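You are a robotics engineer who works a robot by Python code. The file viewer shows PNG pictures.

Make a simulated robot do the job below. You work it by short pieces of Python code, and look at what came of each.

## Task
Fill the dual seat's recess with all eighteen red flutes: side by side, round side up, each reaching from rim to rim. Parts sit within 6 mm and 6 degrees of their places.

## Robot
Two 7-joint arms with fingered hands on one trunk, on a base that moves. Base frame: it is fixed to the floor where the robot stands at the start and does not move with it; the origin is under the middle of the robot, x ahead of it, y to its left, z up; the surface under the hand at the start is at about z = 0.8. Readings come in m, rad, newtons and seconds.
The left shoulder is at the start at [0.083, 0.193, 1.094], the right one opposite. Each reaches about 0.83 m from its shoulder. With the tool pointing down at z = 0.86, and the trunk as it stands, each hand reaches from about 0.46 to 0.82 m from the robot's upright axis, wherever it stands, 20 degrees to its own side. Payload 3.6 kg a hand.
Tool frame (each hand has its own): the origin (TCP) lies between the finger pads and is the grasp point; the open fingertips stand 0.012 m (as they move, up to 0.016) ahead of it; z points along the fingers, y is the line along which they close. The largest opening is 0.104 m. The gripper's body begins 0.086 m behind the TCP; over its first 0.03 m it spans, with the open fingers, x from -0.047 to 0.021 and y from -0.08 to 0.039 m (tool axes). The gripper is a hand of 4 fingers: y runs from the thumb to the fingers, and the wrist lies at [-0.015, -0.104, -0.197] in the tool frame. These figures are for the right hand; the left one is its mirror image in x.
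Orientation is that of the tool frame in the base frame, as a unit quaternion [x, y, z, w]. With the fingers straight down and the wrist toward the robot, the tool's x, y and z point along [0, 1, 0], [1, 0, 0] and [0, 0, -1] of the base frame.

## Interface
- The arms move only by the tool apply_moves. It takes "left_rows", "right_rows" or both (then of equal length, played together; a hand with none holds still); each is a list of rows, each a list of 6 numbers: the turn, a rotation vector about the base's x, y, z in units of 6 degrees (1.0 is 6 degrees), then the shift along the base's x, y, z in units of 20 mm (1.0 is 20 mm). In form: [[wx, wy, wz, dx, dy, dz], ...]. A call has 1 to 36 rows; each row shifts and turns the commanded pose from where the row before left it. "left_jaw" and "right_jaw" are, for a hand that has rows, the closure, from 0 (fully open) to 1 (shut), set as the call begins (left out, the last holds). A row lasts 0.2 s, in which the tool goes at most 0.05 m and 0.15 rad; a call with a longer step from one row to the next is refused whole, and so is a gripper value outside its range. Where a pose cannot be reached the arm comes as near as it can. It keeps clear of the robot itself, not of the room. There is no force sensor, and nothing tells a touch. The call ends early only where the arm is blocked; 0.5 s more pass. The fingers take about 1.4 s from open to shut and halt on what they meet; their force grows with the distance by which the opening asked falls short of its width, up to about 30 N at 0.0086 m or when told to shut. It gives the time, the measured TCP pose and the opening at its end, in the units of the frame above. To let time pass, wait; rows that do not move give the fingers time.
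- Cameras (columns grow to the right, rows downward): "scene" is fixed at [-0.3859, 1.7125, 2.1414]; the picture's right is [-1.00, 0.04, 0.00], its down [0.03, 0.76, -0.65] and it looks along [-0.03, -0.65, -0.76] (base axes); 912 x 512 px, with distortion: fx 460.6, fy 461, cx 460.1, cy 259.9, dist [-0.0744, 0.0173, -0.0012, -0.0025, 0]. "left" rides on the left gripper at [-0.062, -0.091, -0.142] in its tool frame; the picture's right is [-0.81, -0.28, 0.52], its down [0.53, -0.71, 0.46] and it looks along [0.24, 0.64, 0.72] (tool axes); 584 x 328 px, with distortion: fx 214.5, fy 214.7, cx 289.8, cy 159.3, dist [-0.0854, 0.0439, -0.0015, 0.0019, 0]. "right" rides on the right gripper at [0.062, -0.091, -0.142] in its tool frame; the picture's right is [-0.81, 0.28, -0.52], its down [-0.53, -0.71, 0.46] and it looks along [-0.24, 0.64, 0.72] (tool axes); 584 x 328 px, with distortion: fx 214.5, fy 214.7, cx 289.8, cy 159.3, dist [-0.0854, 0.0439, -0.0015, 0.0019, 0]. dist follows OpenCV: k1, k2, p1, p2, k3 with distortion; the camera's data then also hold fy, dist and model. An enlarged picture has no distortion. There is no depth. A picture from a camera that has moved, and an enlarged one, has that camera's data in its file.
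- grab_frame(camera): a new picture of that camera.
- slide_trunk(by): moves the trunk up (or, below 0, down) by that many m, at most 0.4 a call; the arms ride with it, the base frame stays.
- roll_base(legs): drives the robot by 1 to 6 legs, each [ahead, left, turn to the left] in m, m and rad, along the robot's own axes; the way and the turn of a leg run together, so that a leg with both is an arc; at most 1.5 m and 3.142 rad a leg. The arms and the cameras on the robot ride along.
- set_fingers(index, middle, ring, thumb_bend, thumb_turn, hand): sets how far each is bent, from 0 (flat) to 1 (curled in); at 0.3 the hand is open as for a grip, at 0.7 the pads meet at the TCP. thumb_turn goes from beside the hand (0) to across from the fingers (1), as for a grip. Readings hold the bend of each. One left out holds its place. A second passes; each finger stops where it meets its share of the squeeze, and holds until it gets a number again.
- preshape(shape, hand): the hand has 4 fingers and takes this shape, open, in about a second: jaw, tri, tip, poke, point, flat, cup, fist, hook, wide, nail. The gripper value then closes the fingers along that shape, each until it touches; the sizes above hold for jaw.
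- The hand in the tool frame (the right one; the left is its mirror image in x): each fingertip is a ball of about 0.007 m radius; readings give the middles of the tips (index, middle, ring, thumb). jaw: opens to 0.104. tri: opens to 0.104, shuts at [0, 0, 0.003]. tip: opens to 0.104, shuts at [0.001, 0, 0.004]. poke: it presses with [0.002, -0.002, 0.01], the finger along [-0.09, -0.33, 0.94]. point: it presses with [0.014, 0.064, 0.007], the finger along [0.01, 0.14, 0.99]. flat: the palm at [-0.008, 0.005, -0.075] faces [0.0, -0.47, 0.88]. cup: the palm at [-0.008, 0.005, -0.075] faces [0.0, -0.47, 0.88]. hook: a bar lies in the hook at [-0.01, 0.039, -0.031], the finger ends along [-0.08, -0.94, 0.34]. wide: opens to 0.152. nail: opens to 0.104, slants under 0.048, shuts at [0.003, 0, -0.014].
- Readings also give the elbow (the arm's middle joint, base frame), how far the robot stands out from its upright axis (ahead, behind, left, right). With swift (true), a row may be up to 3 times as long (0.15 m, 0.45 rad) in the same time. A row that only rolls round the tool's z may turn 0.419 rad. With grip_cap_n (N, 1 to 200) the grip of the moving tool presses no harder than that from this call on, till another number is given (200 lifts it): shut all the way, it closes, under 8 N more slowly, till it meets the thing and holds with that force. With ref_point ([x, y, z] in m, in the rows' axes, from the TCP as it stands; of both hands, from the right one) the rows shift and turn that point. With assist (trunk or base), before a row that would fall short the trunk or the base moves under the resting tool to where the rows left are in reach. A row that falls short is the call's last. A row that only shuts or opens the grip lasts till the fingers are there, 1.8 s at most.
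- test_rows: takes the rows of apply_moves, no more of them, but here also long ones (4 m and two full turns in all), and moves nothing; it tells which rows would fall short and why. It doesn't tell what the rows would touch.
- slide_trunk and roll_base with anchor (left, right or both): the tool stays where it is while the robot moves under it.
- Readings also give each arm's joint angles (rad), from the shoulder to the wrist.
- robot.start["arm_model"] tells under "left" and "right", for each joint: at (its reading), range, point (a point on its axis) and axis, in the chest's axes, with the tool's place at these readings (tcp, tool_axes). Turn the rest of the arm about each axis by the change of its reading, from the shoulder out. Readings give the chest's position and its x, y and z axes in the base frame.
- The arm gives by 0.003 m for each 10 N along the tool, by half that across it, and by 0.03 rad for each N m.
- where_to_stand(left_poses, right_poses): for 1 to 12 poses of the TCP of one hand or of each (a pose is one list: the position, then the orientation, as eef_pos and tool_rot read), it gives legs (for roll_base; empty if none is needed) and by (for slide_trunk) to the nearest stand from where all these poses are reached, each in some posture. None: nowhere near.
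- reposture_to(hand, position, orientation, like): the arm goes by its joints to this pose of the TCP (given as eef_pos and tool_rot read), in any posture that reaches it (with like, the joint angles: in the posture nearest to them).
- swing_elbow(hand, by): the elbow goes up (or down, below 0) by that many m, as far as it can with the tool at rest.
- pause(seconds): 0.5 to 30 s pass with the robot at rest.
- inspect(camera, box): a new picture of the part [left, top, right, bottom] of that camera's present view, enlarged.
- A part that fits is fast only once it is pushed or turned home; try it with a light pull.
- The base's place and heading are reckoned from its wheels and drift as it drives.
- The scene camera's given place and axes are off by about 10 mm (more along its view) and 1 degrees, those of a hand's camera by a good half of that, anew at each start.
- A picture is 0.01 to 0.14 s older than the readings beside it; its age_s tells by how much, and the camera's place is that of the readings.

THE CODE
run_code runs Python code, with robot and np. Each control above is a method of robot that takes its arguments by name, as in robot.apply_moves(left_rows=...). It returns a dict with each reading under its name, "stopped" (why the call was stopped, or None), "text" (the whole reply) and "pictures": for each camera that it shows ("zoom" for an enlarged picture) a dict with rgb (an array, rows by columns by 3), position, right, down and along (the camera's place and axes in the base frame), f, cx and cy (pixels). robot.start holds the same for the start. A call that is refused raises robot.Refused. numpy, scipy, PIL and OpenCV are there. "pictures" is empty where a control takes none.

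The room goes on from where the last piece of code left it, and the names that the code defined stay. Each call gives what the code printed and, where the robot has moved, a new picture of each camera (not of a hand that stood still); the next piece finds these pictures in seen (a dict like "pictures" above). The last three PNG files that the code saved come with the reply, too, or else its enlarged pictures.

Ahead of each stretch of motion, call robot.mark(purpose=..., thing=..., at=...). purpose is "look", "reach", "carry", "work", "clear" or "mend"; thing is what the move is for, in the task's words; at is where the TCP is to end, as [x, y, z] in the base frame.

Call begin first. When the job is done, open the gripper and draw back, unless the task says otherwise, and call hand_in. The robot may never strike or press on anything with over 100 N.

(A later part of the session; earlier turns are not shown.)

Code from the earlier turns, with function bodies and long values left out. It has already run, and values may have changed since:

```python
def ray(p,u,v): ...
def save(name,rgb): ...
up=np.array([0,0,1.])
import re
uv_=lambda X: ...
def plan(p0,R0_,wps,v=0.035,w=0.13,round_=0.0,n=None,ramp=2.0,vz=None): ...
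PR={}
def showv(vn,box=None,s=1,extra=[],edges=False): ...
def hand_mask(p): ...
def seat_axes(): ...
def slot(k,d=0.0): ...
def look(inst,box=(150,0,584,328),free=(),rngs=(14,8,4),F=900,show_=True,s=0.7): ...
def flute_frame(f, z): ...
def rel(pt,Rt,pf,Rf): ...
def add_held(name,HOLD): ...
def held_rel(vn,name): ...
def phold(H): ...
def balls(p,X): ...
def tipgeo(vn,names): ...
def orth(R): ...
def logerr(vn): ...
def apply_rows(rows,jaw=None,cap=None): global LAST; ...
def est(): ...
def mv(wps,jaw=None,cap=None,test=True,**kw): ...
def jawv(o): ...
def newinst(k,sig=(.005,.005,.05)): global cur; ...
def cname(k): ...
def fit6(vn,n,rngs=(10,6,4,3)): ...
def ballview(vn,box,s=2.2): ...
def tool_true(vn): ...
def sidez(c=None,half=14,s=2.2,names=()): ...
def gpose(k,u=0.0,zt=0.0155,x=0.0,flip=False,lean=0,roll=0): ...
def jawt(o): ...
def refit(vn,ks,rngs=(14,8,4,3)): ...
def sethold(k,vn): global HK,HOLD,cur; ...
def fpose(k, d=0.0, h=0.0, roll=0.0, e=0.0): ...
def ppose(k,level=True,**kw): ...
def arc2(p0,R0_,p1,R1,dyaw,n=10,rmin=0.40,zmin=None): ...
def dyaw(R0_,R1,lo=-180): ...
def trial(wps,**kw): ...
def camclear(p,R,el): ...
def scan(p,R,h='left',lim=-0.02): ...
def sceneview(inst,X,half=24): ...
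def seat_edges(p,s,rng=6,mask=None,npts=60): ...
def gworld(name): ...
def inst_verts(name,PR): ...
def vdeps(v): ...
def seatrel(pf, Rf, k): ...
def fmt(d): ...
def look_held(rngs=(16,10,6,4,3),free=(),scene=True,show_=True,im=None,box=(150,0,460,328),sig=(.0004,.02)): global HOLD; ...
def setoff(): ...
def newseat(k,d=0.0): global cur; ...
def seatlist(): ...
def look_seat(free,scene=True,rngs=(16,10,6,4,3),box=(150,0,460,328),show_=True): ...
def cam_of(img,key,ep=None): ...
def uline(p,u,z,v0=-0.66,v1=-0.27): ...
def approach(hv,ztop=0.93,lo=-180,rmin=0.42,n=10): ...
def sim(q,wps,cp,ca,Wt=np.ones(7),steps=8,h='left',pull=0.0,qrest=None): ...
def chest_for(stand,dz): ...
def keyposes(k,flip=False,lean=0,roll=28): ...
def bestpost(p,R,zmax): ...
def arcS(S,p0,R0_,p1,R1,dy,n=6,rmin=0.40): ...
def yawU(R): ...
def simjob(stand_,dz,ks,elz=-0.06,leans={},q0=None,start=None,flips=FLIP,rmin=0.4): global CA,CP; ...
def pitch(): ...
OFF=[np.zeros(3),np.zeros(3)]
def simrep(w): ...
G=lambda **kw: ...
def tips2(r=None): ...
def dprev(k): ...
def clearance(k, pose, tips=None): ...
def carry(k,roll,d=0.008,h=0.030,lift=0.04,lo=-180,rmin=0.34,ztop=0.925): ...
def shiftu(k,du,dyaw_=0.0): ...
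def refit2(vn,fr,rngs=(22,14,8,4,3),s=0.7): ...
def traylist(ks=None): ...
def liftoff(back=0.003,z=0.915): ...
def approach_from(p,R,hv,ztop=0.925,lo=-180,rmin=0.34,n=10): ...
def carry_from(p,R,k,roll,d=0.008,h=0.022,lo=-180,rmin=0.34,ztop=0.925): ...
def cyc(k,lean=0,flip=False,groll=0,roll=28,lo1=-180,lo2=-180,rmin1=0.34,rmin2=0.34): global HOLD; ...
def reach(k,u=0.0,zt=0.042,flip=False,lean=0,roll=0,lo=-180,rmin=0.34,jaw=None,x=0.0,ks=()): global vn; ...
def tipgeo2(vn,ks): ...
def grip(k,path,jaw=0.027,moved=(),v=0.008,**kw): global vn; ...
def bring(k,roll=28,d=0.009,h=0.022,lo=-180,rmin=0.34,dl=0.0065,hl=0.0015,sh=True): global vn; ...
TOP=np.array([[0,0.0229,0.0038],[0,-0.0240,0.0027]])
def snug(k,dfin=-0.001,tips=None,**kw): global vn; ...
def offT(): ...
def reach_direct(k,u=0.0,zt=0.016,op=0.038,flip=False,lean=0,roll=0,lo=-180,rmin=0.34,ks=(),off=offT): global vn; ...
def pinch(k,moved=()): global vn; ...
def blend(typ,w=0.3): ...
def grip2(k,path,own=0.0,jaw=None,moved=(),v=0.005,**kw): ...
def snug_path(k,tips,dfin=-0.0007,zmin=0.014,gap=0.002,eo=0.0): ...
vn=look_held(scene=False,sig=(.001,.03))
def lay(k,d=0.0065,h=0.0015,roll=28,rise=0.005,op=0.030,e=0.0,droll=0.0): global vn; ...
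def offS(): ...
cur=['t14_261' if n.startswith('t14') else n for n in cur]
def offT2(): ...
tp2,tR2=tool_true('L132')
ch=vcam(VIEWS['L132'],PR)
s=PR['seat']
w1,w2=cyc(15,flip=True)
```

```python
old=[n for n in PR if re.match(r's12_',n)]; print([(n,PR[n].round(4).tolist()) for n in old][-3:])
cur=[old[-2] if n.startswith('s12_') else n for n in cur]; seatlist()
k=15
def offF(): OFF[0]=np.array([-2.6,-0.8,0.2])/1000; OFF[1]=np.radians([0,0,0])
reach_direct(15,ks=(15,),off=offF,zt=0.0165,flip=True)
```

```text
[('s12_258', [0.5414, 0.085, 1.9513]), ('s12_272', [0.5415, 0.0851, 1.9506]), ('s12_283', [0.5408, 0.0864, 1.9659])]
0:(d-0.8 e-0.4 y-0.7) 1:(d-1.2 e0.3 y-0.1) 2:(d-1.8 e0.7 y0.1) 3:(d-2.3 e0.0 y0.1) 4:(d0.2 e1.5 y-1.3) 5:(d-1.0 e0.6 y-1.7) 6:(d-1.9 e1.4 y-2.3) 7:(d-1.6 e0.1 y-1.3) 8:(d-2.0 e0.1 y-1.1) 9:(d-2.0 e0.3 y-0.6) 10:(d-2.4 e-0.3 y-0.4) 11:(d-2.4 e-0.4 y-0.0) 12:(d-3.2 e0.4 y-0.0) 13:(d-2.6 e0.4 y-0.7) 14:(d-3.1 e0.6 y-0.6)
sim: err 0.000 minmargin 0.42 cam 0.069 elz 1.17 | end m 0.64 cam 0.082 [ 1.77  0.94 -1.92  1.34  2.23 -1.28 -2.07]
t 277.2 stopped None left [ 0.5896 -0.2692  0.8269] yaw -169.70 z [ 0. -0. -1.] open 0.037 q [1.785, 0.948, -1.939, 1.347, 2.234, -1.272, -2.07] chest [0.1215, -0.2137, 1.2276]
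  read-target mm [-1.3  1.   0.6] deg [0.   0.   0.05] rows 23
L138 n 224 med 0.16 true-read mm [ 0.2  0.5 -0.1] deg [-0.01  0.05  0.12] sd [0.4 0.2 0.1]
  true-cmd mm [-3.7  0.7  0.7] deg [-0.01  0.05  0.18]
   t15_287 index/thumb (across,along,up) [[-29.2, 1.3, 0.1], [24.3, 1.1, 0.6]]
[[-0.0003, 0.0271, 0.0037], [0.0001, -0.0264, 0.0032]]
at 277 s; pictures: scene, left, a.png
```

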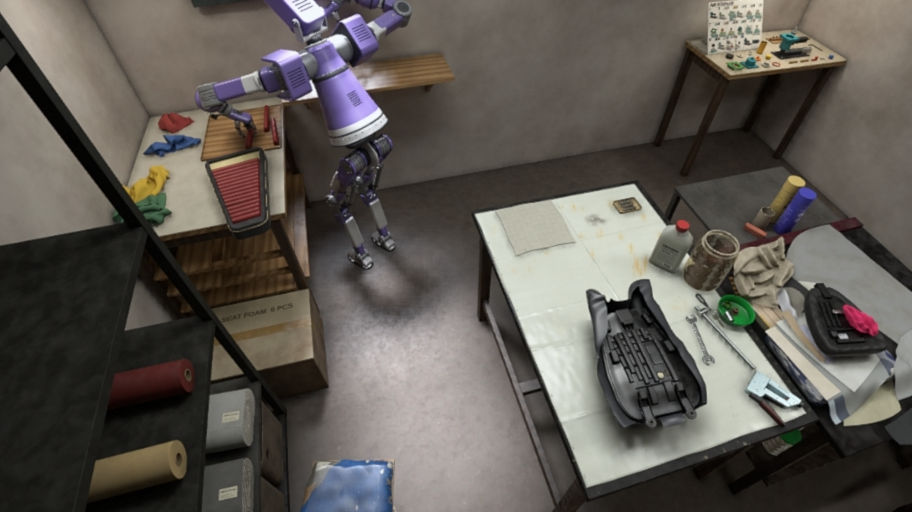

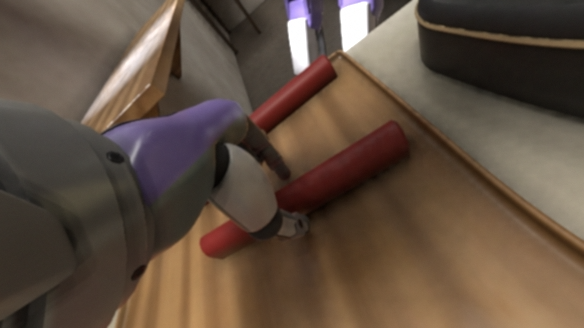

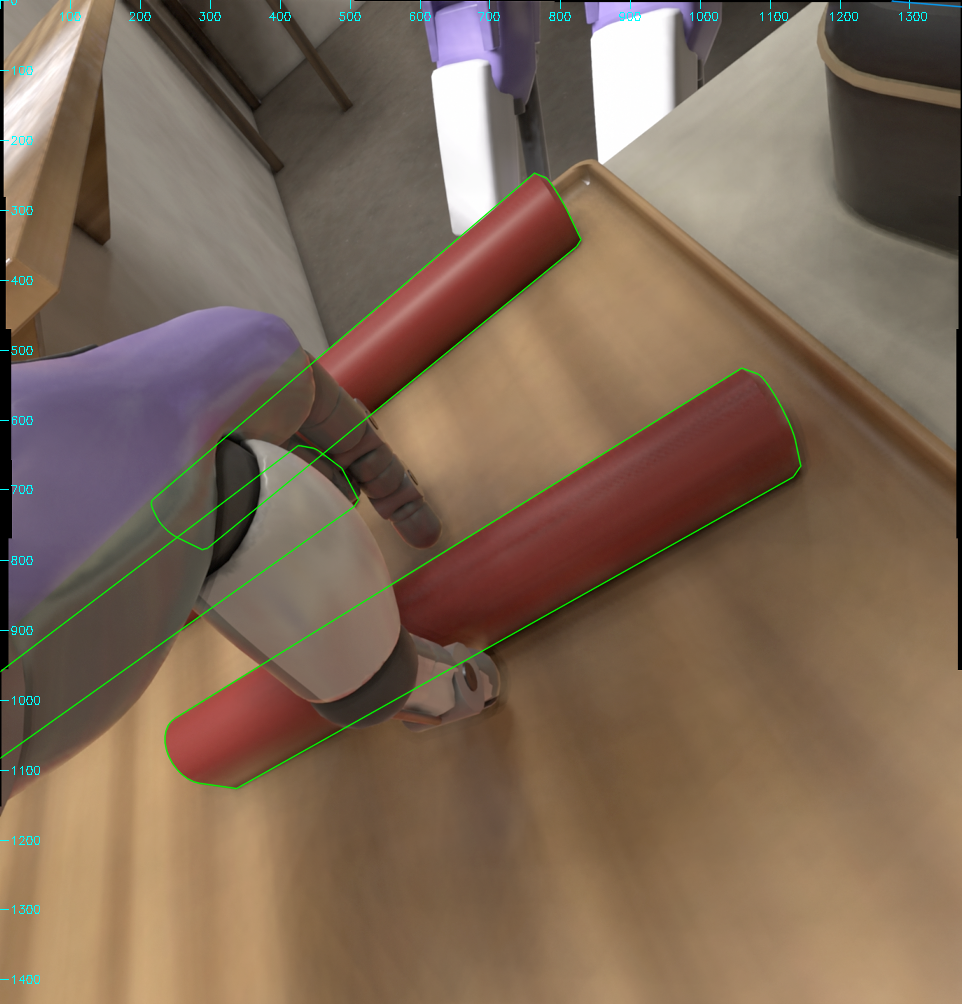

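```python
pinch(15)
save('b.png',showv(vn,s=0.5))
OFF[0]=np.array([-1.0,0.5,0.0])/1000; OFF[1]=np.radians([-0.2,0.4,-0.05])
bring(15,d=0.007,dl=0.004)
```

```text
t 278.7 stopped None left [ 0.5897 -0.2693  0.8271] yaw -169.70 z [ 0.002 -0.001 -1.   ] open 0.0223 q [1.785, 0.948, -1.939, 1.349, 2.232, -1.272, -2.068] chest [0.1215, -0.2138, 1.2276]
[[-0.0002, 0.018, 0.004], [-0.0007, -0.0175, 0.003]]
L139 n 225 med 0.13 true-read mm [ 1.6 -0.   0. ] deg [ 0.22  0.45 -0.06] sd [0.9 1.  0.5]
  true-cmd mm [-2.2  0.   1. ] deg [ 0.14  0.36 -0.01]
   t15_289 index/thumb (across,along,up) [[-18.5, 1.1, 0.2], [17.0, 1.2, 1.0]]
15:(0.5247,-0.3845,10.9)
hold axis centre mm [ 0.7 -0.5  4.6] across [-0.012 -1.    -0.006] along [-1.     0.012  0.004] up [-0.004  0.006 -1.   ]
sim: err 0.000 minmargin 0.39 cam 0.069 elz 1.20 | end m 0.42 cam 0.086 [ 2.04  1.97 -1.96  2.09  1.44 -1.14 -0.32]
t 283.5 stopped None left [ 0.5753 -0.0058  0.8967] yaw -69.13 z [-0.18   0.438 -0.881] open 0.0223 q [2.049, 1.969, -1.97, 2.087, 1.436, -1.157, -0.319] chest [0.1197, -0.2144, 1.2306]
  read-target mm [-2.1  1.9  0.3] deg [ 0.52  0.32 -0.06] rows 22
L140 n,med [(520, 0.37), (326, 0.27)] sd [0.2 0.2 0.1]
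  true-cmd mm [-1.4  2.2  1. ] deg [-0.29  0.15 -0.12]
hold axis centre mm [ 1.  -0.6  4.3] across [ 0.007 -1.     0.003] along [-1.    -0.007 -0.006] up [ 0.006 -0.003 -1.   ]
  in seat: d=5.3 h=23.3 e=0.0 roll=27.7 pitch=-1.3 yaw=-0.7
[[29.4 12.7  5.7 39.2]
 [-1.4 30.3 22.3 10.7]]
at 284 s; pictures: scene, left, b.png, a.png
```

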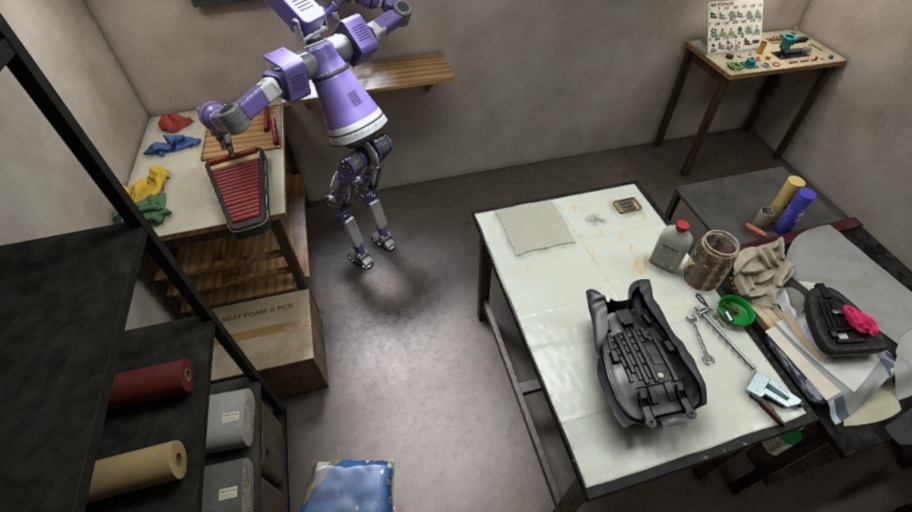

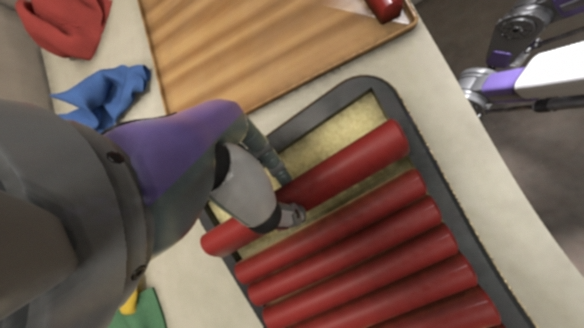

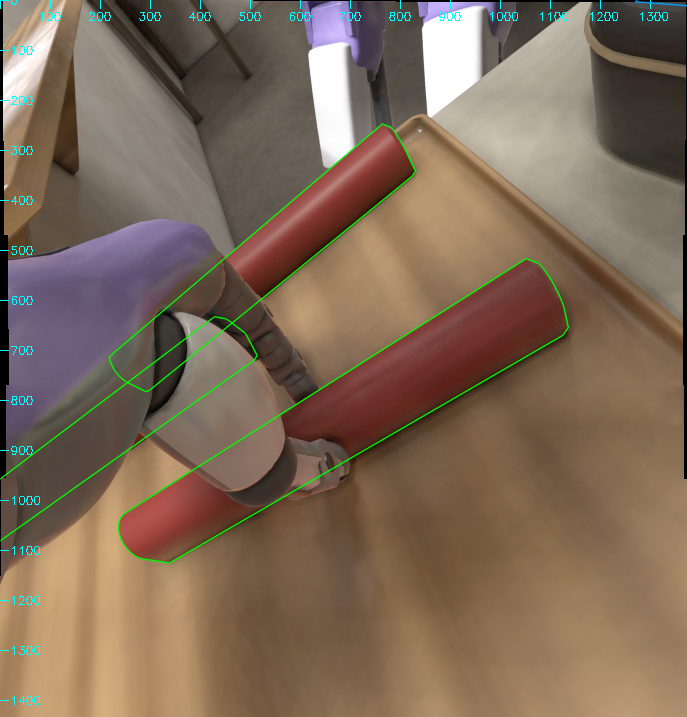

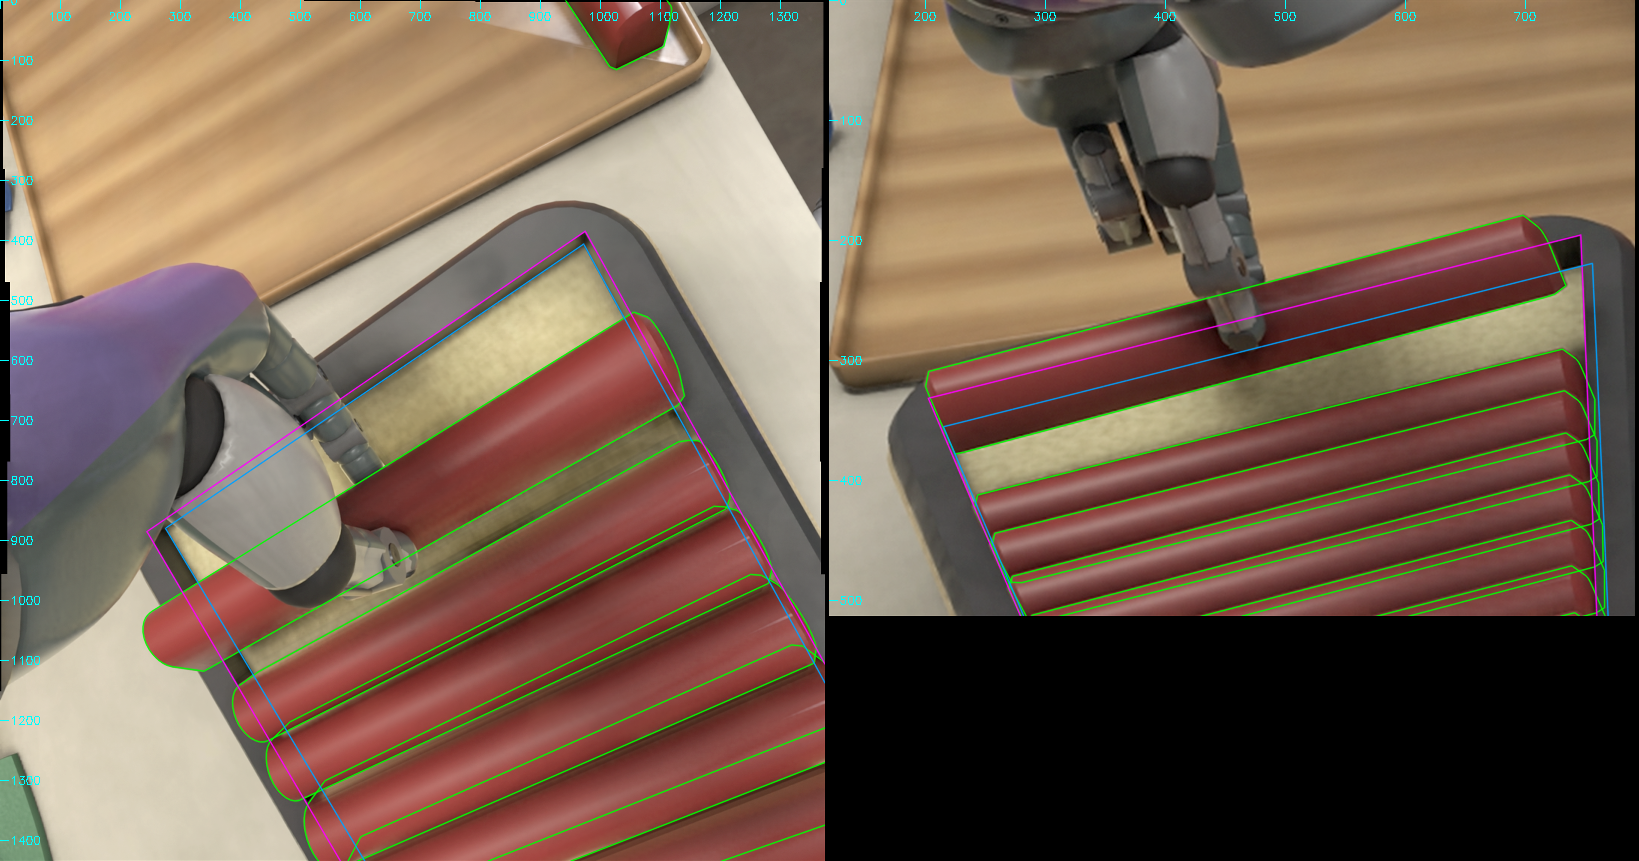

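```python
blend([-1.2,0.6,0.0],0.35)
lay(15,d=0.0045,h=0.0015,rise=0.004)
```

```text
t 284.7 stopped None left [ 0.5753 -0.0049  0.8749] yaw -67.34 z [-0.171  0.443 -0.88 ] open 0.0223 q [2.019, 1.946, -2.033, 2.077, 1.372, -1.066, -0.271] chest [0.1194, -0.2144, 1.2306]
  read-target mm [-0.9  0.6 -0.7] deg [ 0.2  -0.06  0.37] rows 4
t 285.6 stopped None left [ 0.5754 -0.0056  0.8791] yaw -67.30 z [-0.169  0.443 -0.88 ] open 0.0278 q [2.019, 1.953, -2.016, 2.084, 1.379, -1.082, -0.274] chest [0.1195, -0.2144, 1.2306]
  read-target mm [-0.8 -0.1 -0.5] deg [ 0.22 -0.17  0.34] rows 2
L142 n,med [(481, 0.23), (409, 0.27)]
  true-cmd mm [-0.3  2.2  0.2] deg [-0.37  0.19  0.32]
0:(d-0.8 e-0.4 y-0.7) 1:(d-1.2 e0.3 y-0.1) 2:(d-1.8 e0.7 y0.1) 3:(d-2.3 e0.0 y0.1) 4:(d0.2 e1.5 y-1.3) 5:(d-1.0 e0.6 y-1.7) 6:(d-1.9 e1.4 y-2.3) 7:(d-1.6 e0.1 y-1.3) 8:(d-2.0 e0.1 y-1.1) 9:(d-2.0 e0.3 y-0.6) 10:(d-2.4 e-0.3 y-0.4) 11:(d-2.4 e-0.4 y-0.0) 12:(d-3.2 e0.4 y-0.0) 13:(d-2.6 e0.4 y-0.7) 14:(d-3.1 e0.6 y-0.6) 15:(d6.7 e0.3 y3.1)
[[33.7, 14.5, 7.5, 43.5], [-7.1, 37.5, 29.5, 10.2]]
at 286 s; pictures: scene, left, a.png
```

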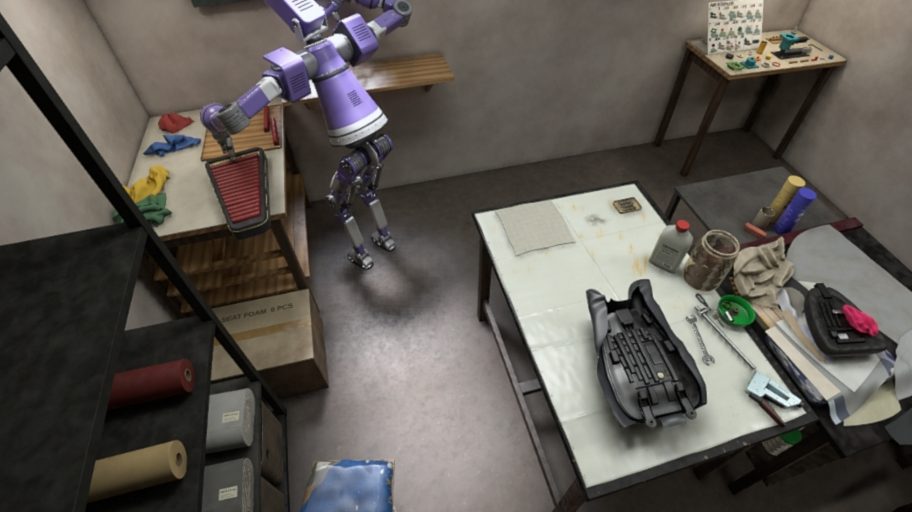

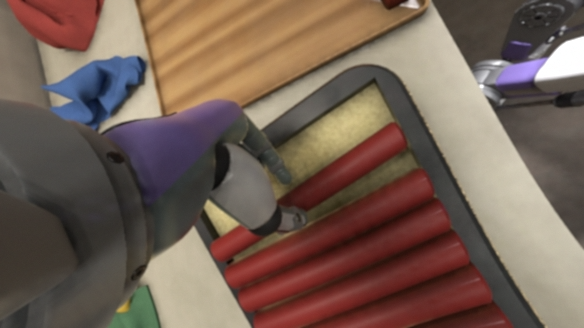

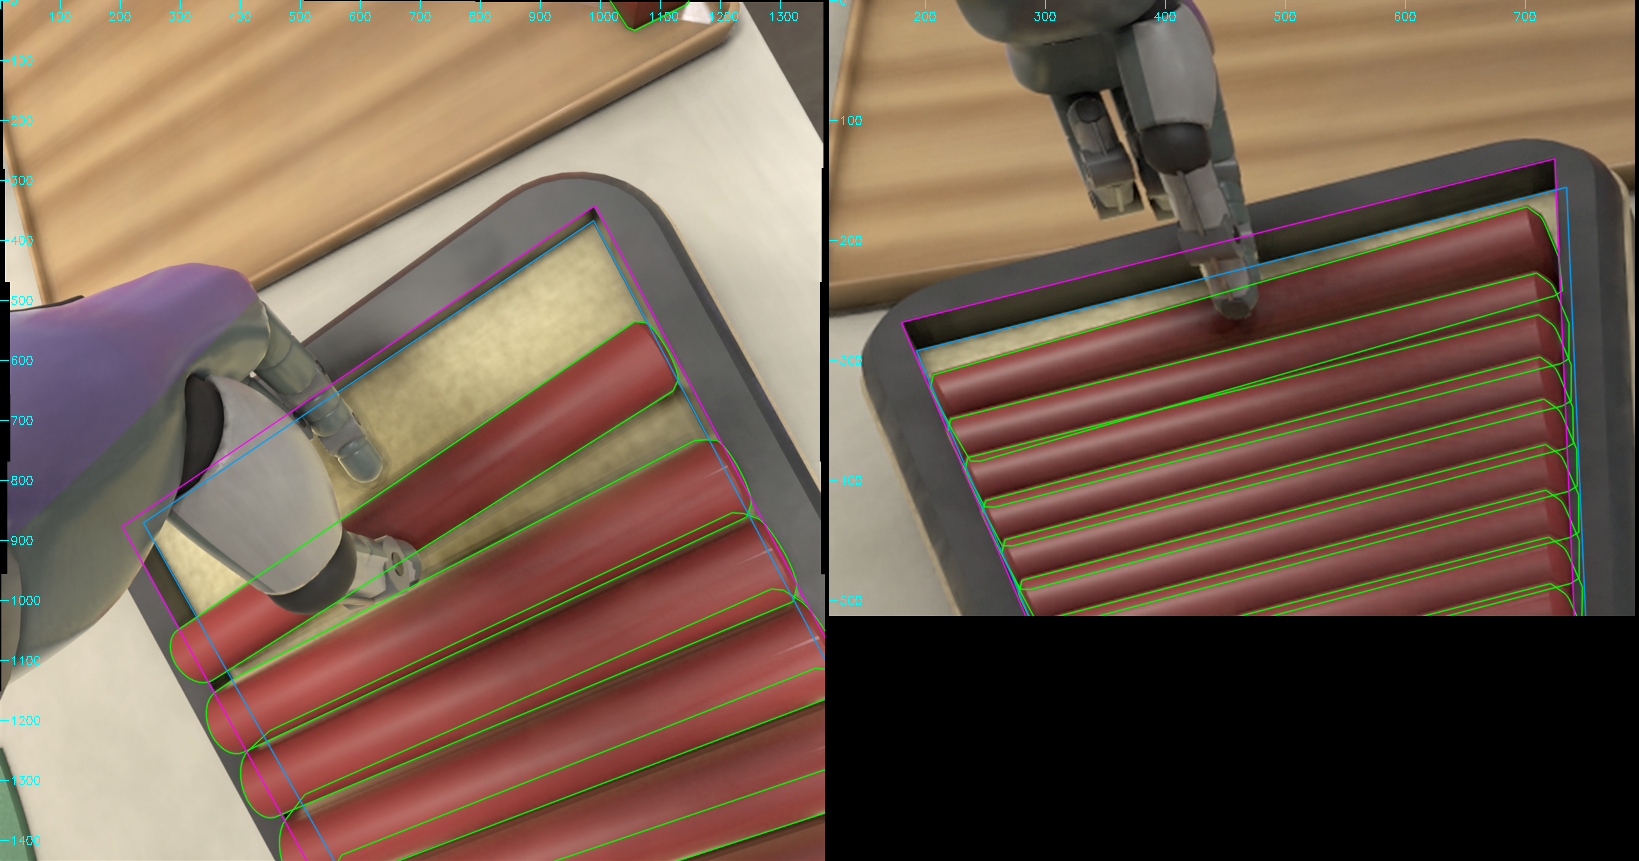

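```python
blend([-1.2,1.0,-0.2],0.6)
snug(15,dfin=-0.002,eo=-0.002)
traylist()
```

```text
snug shift 16.7 dz 0.8 e -2.1 [[17.4, 15.1, 8.1, 27.1], [-23.5, 38.2, 30.2, 2.3]]
t 287.1 stopped None left [0.5688 0.01   0.8788] yaw -67.34 z [-0.171  0.443 -0.88 ] open 0.0315 q [2.012, 2.012, -1.998, 2.101, 1.386, -1.093, -0.319] chest [0.1209, -0.2156, 1.2277]
  read-target mm [ 0.1  0.3 -1.3] deg [ 0.28 -0.11 -0.06] rows 5
L144 n,med [(557, 0.22), (410, 0.25)]
  true-cmd mm [ 0.5  2.5 -0. ] deg [-0.51  0.2   0.28]
0:(d-0.8 e-0.4 y-0.7) 1:(d-1.2 e0.3 y-0.1) 2:(d-1.8 e0.7 y0.1) 3:(d-2.3 e0.0 y0.1) 4:(d0.2 e1.5 y-1.3) 5:(d-1.0 e0.6 y-1.7) 6:(d-1.9 e1.4 y-2.3) 7:(d-1.6 e0.1 y-1.3) 8:(d-2.0 e0.1 y-1.1) 9:(d-2.0 e0.3 y-0.6) 10:(d-2.4 e-0.3 y-0.4) 11:(d-2.4 e-0.4 y-0.0) 12:(d-3.2 e0.4 y-0.0) 13:(d-2.6 e0.6 y-0.6) 14:(d-3.4 e0.8 y-0.6) 15:(d-3.2 e0.6 y-0.2)
[[15.9, 15.6, 8.6, 26.0], [-22.8, 37.2, 29.2, 1.6]]
16:(0.4015,-0.3879,16.2) 17:(0.4436,-0.5238,12.4)
at 287 s; pictures: scene, left, a.png
```

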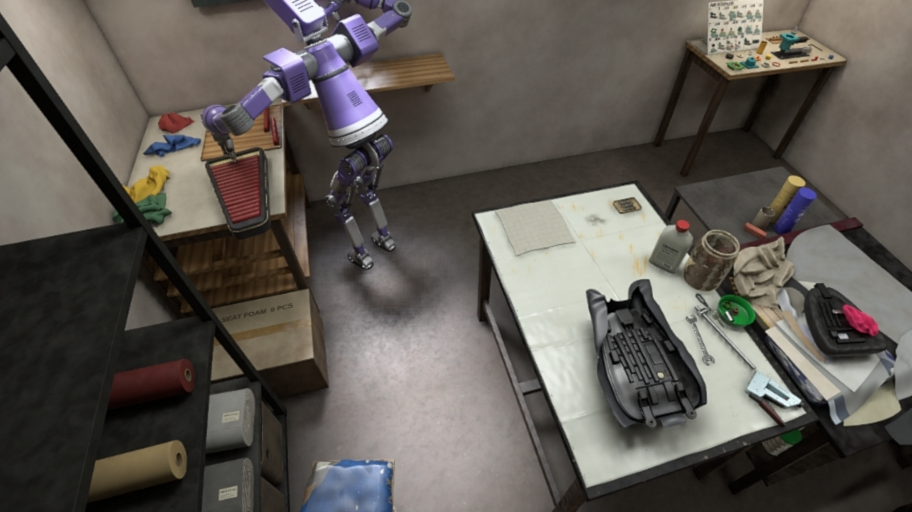

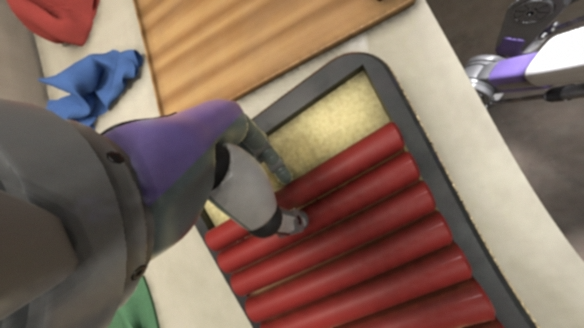

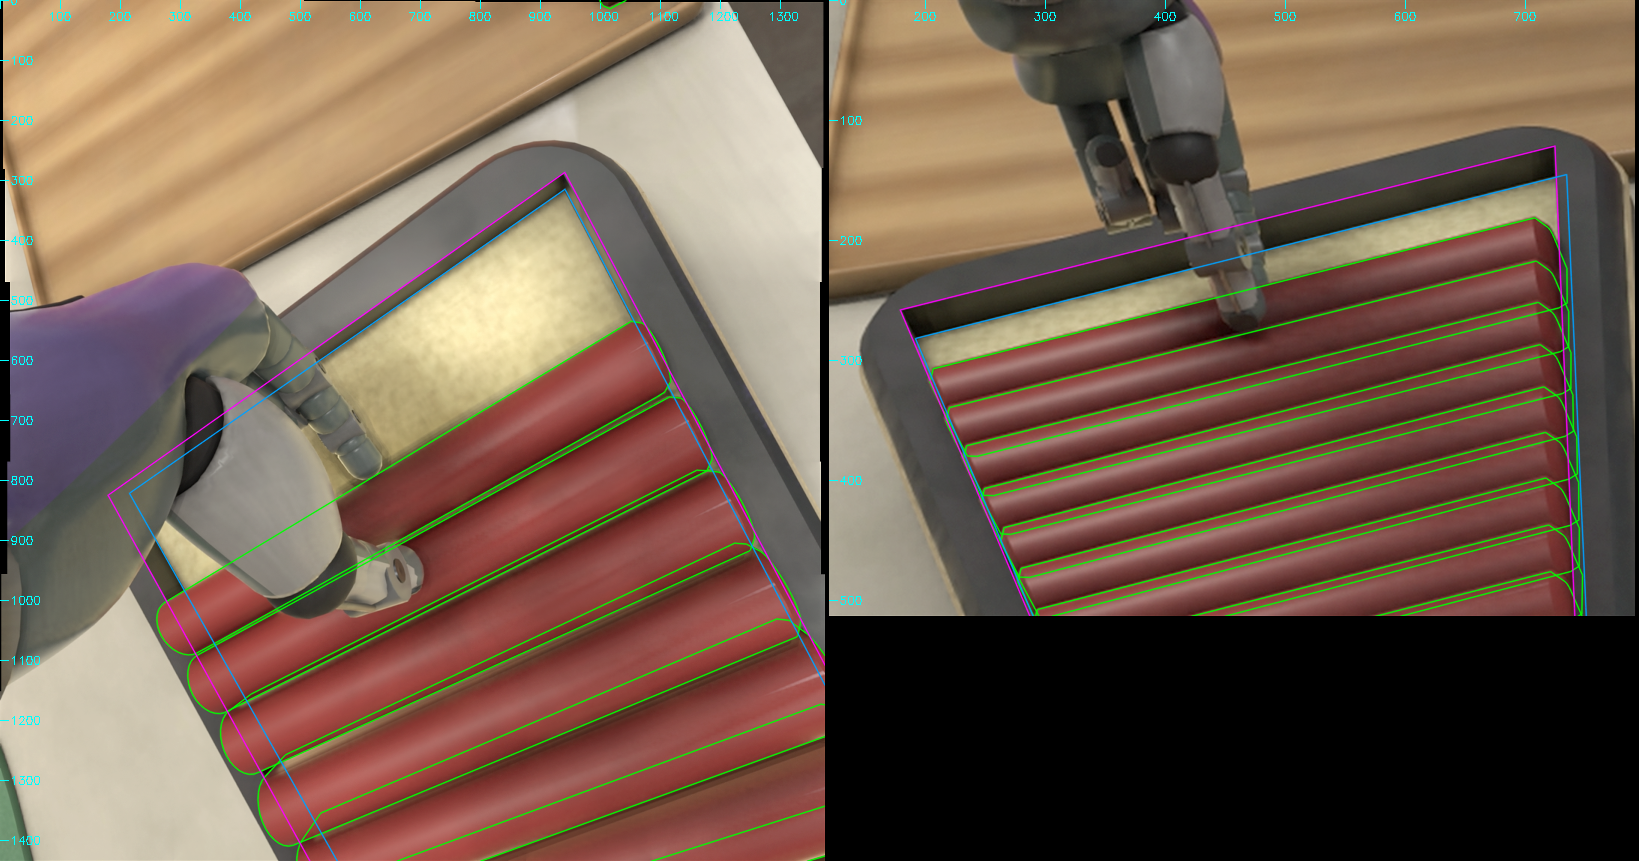

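```python
w1,w2=cyc(16,flip=True,roll=23)
print('   ',robot.test_rows(left_rows=plan(*est(),w1+w2,n=36))['text'].split('\n')[0][:300])
def shelfgap(w):
    pts=np.array([[x,y,z] for x in (-0.03,0.05) for y in (-0.07,0.066) for z in (-0.13,-0.04)]+[[-0.062,-0.091,-0.142],[0.015,-0.104,-0.197]])
    out=[]
    for p,R in w:
        U=np.array([np.ravel(uv_(X))[:2] for X in pts@R.T+p])
        out.append(np.hypot(np.maximum(0,U[:,0]-0.3376),np.maximum(0,U[:,1]+0.4725)).min())
    return round(min(out),3)
print(shelfgap(w1),shelfgap(w2))
```

```text
16 0 reach err 0.000 minmargin 0.39 cam 0.073 elz 1.17 | end m 0.59 cam 0.083 [ 1.78  0.99 -1.97  1.81  2.07 -0.94 -1.62]
16 0 carry err 0.000 minmargin 0.39 cam 0.073 elz 1.20 | end m 0.44 cam 0.088 [ 2.03  2.   -2.01  2.07  1.45 -1.02 -0.36]
    every row is in reach
0.029 0.029
at 287 s; pictures: scene
```

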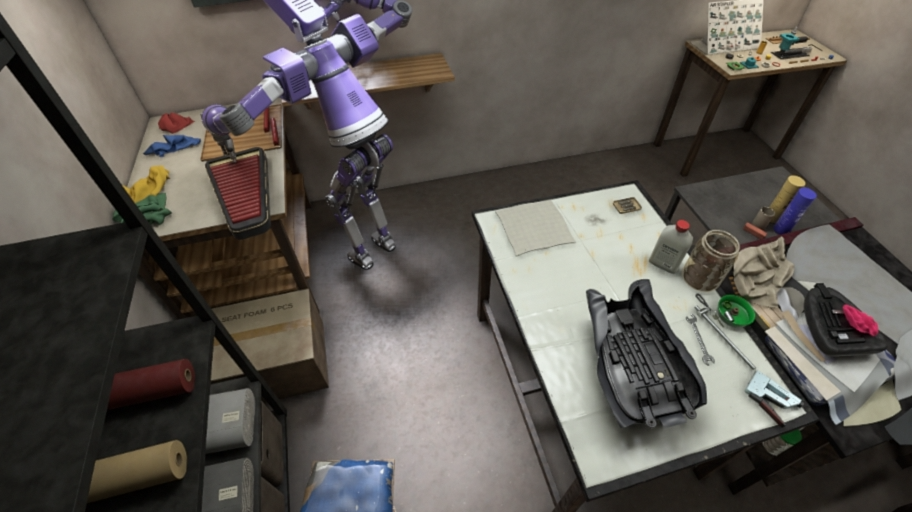

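```python
k=16
offF()
reach(16,u=-0.0015,zt=0.036,flip=True,roll=-4,ks=(16,))
```

```text
sim: err 0.000 minmargin 0.37 cam 0.073 elz 1.18 | end m 0.60 cam 0.082 [ 1.81  1.01 -1.96  1.79  2.18 -1.   -1.69]
t 291.7 stopped None left [ 0.4725 -0.2955  0.8466] yaw -163.81 z [-0.066 -0.018 -0.998] open 0.0316 q [1.801, 1.018, -1.951, 1.798, 2.168, -1.009, -1.688] chest [0.1217, -0.215, 1.2279]
  read-target mm [-0.1  3.2  0.7] deg [ 0.09 -0.06 -0.04] rows 21
L146 n 228 med 0.16 true-read mm [-0.9 -1.4  1.1] deg [ 0.2   0.25 -0.08] sd [0.4 0.5 0.2]
  true-cmd mm [-3.5  0.9  2. ] deg [ 0.29  0.19 -0.11]
   t16_299 index/thumb (across,along,up) [[-21.7, 2.1, 22.3], [22.5, 1.2, 20.0]]
[[-0.0007, 0.0216, 0.0039], [0.0001, -0.0227, 0.003]]
at 292 s; pictures: scene, left, a.png
```

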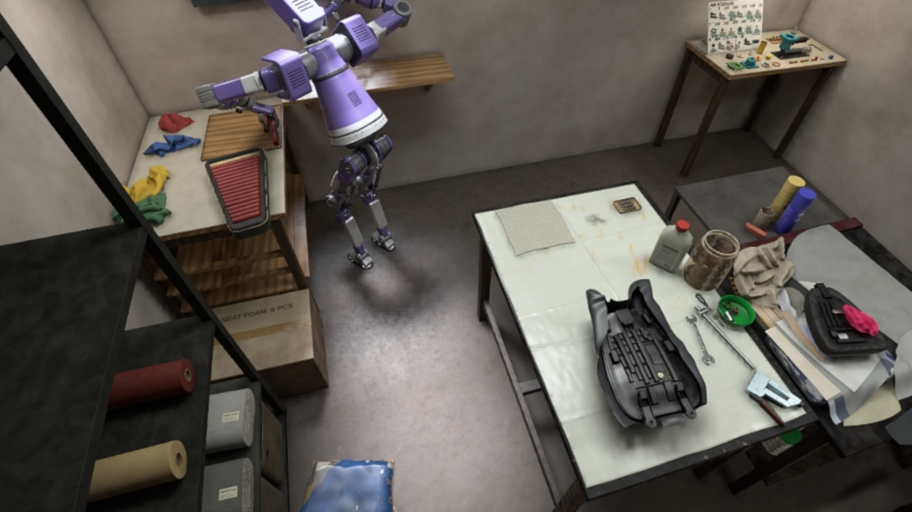

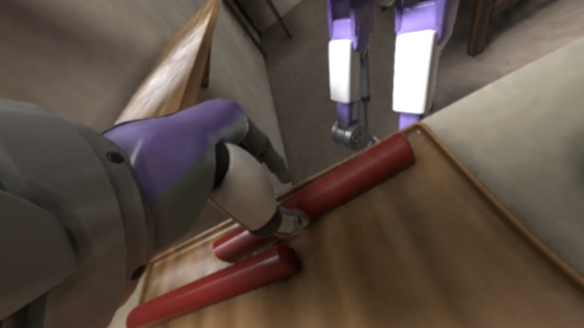

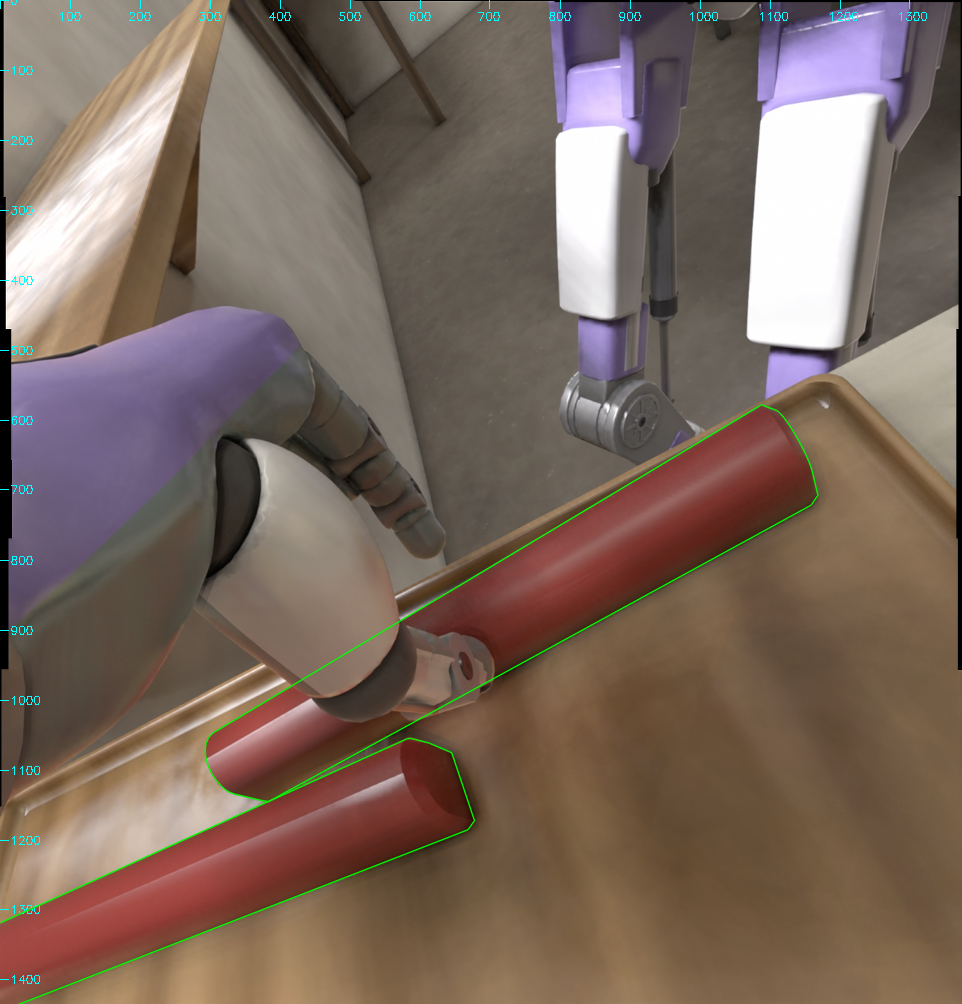

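```python
blend([-3.0,0.2,0.9],0.5)
grip2(16,[(-1.0,16.5)],v=0.009,flip=True,roll=-4)
```

```text
t 292.8 stopped None left [ 0.4711 -0.2975  0.8229] yaw -163.92 z [-0.059 -0.025 -0.998] open 0.0316 q [1.766, 0.984, -1.976, 1.754, 2.171, -0.96, -1.735] chest [0.1218, -0.215, 1.228]
  read-target mm [-1.   1.3 -3.5] deg [-0.35 -0.45 -0.11] rows 4
t 294.1 stopped None left [ 0.471  -0.2972  0.823 ] yaw -163.91 z [-0.061 -0.024 -0.998] open 0.023 q [1.766, 0.986, -1.977, 1.756, 2.169, -0.96, -1.733] chest [0.1217, -0.215, 1.228]
[[-0.0001, 0.0177, 0.0035], [0.0002, -0.0182, 0.0031]]
L147 n 205 med 0.15 true-read mm [-0.1 -1.9  0.9] deg [-0.29 -0.    0.12] sd [0.5 0.5 0.2]
  true-cmd mm [-4.4  0.3 -1. ] deg [-0.29 -0.17 -0.11]
   t16_301 index/thumb (across,along,up) [[-18.5, -0.4, -1.5], [17.4, -0.8, -3.5]]
16:(0.4009,-0.3880,16.3)
at 294 s; pictures: scene, left, a.png
```

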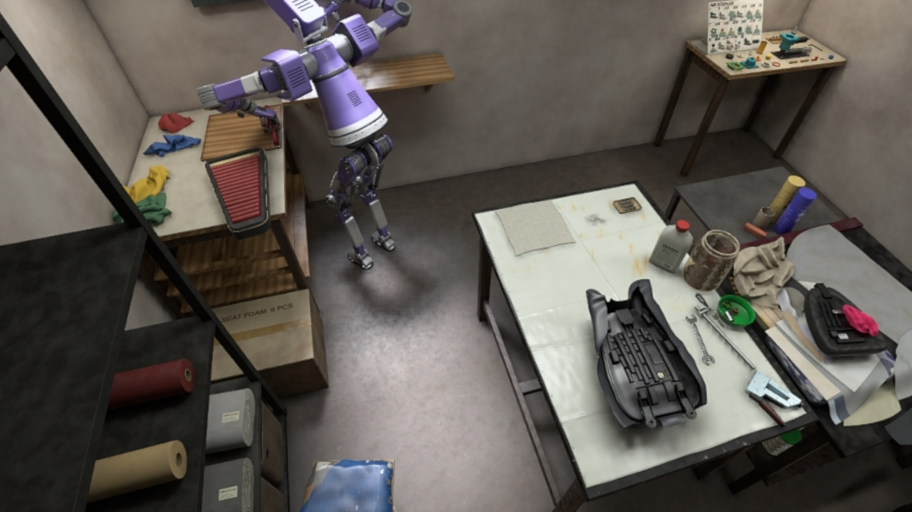

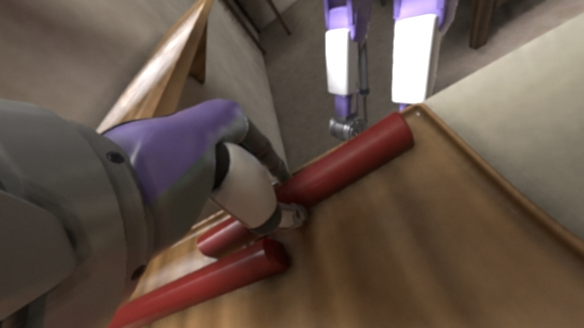

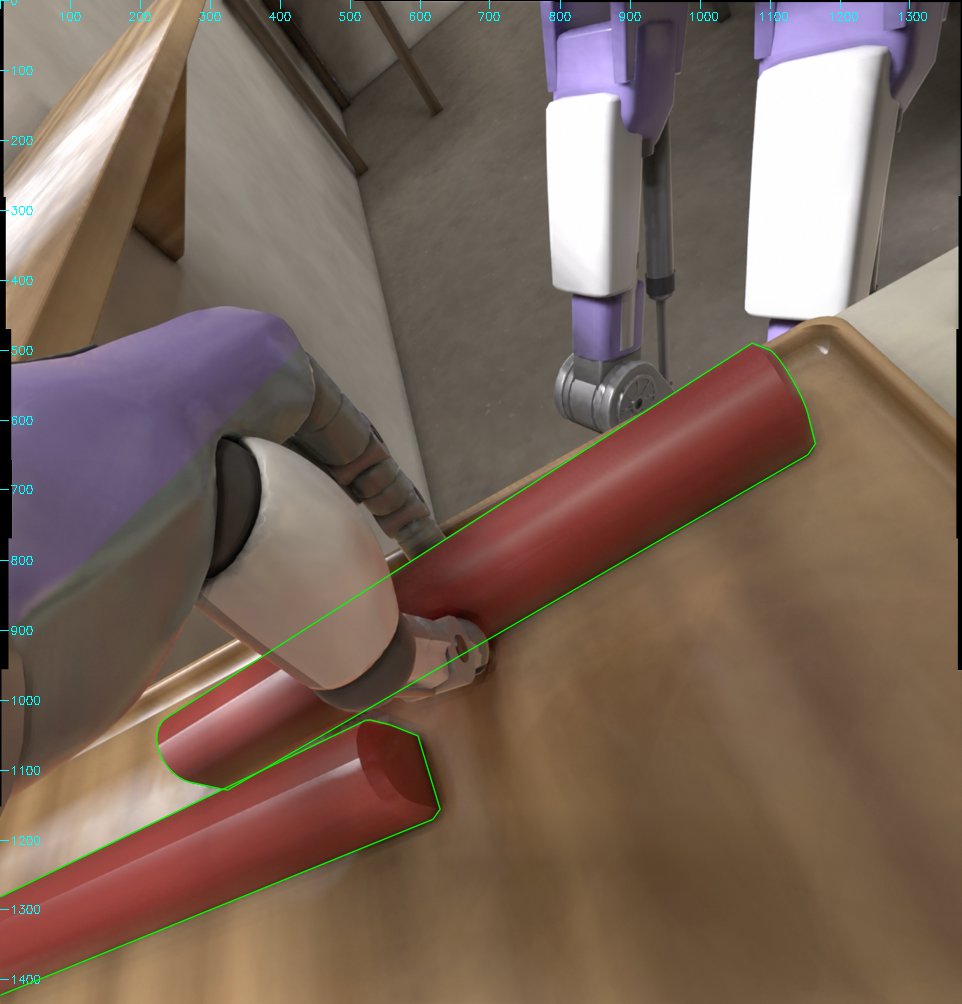

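```python
def rimclear(k,pose,tips=None):
    a,b=seat_axes(); s=PR['seat']; T=(tips2() if tips is None else tips)[0]
    J=np.array([T,T+[0,0.009,-0.014],T+[0,0.016,-0.038]])@pose[1].T+pose[0]-slot(k)
    xr=s[5]/2-(k-8.5)*pitch(); out=[]
    for t in np.linspace(0,2,21):
        i=min(int(t),1); X=J[i]+(J[i+1]-J[i])*(t-i); x,z=-X@a,X[2]; r=np.interp(t,[0,1,2],[.0066,.0078,.009])
        out.append(np.hypot(max(0,xr-x),max(0,z-s[4]))-r)
    return round(min(out)*1e3,1)
sethold(16,vn)
for roll,d,h in ((25,0.002,0.0035),(25,0.004,0.0035),(22,0.003,0.003),(28,0.002,0.003)):
    P=ppose(16,d=d,h=h,roll=roll); P2=(P[0]+up*0.005,P[1])
    print(roll,d,h,rimclear(16,P),rimclear(16,P2,TOP),clearance(16,P)[1].tolist(),clearance(16,P2,TOP)[1].tolist())
OFF[0]=np.array([-0.8,1.8,0.3])/1000; OFF[1]=np.radians([-0.35,0.2,0.1])
_lh=look_held
def look_held(**kw):
    kw.setdefault('sig',(.0004,.006)); return _lh(**kw)
bring(16,roll=25,d=0.003,h=0.019,dl=0.0025,hl=0.003,sh=False)
```

```text
hold axis centre mm [-0.5 -0.7  1.3] across [-0.002 -0.998 -0.067] along [-1.     0.002 -0.011] up [ 0.011  0.067 -0.998]
25 0.002 0.0035 2.1 2.0 [-7.2, 27.7, 19.7, 4.4] [-12.5, 35.1, 27.1, 4.9]
25 0.004 0.0035 1.0 1.0 [-5.2, 27.7, 19.7, 6.2] [-10.5, 35.1, 27.1, 6.2]
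22 0.003 0.003 2.5 2.3 [-7.4, 26.0, 18.0, 3.5] [-12.8, 33.2, 25.2, 3.2]
28 0.002 0.003 0.2 0.3 [-5.9, 28.3, 20.3, 5.8] [-11.0, 36.0, 28.0, 6.5]
sim: err 0.000 minmargin 0.38 cam 0.074 elz 1.20 | end m 0.42 cam 0.089 [ 2.03  1.98 -1.98  2.09  1.45 -1.01 -0.34]
t 298.7 stopped None left [ 0.5838 -0.0261  0.8901] yaw -68.73 z [-0.133  0.349 -0.928] open 0.0221 q [2.021, 1.981, -1.965, 2.094, 1.463, -1.018, -0.344] chest [0.1215, -0.2155, 1.2272]
  read-target mm [-2.  -0.7 -0.3] deg [ 0.52  0.67 -0.18] rows 21
L148 n,med [(440, 0.25), (338, 0.26)] sd [0.2 0.2 0.1]
  true-cmd mm [-0.7  2.7 -0.1] deg [-0.15  0.54 -0.03]
hold axis centre mm [-0.6 -0.3  1.7] across [ 0.006 -0.998 -0.067] along [-1.    -0.006  0.001] up [-0.001  0.067 -0.998]
  in seat: d=2.3 h=18.1 e=0.2 roll=25.3 pitch=-0.4 yaw=-0.7
[[26.4 14.3  7.3 36.3]
 [-6.9 27.6 19.6  4.7]]
at 299 s; pictures: scene, left, a.png
```

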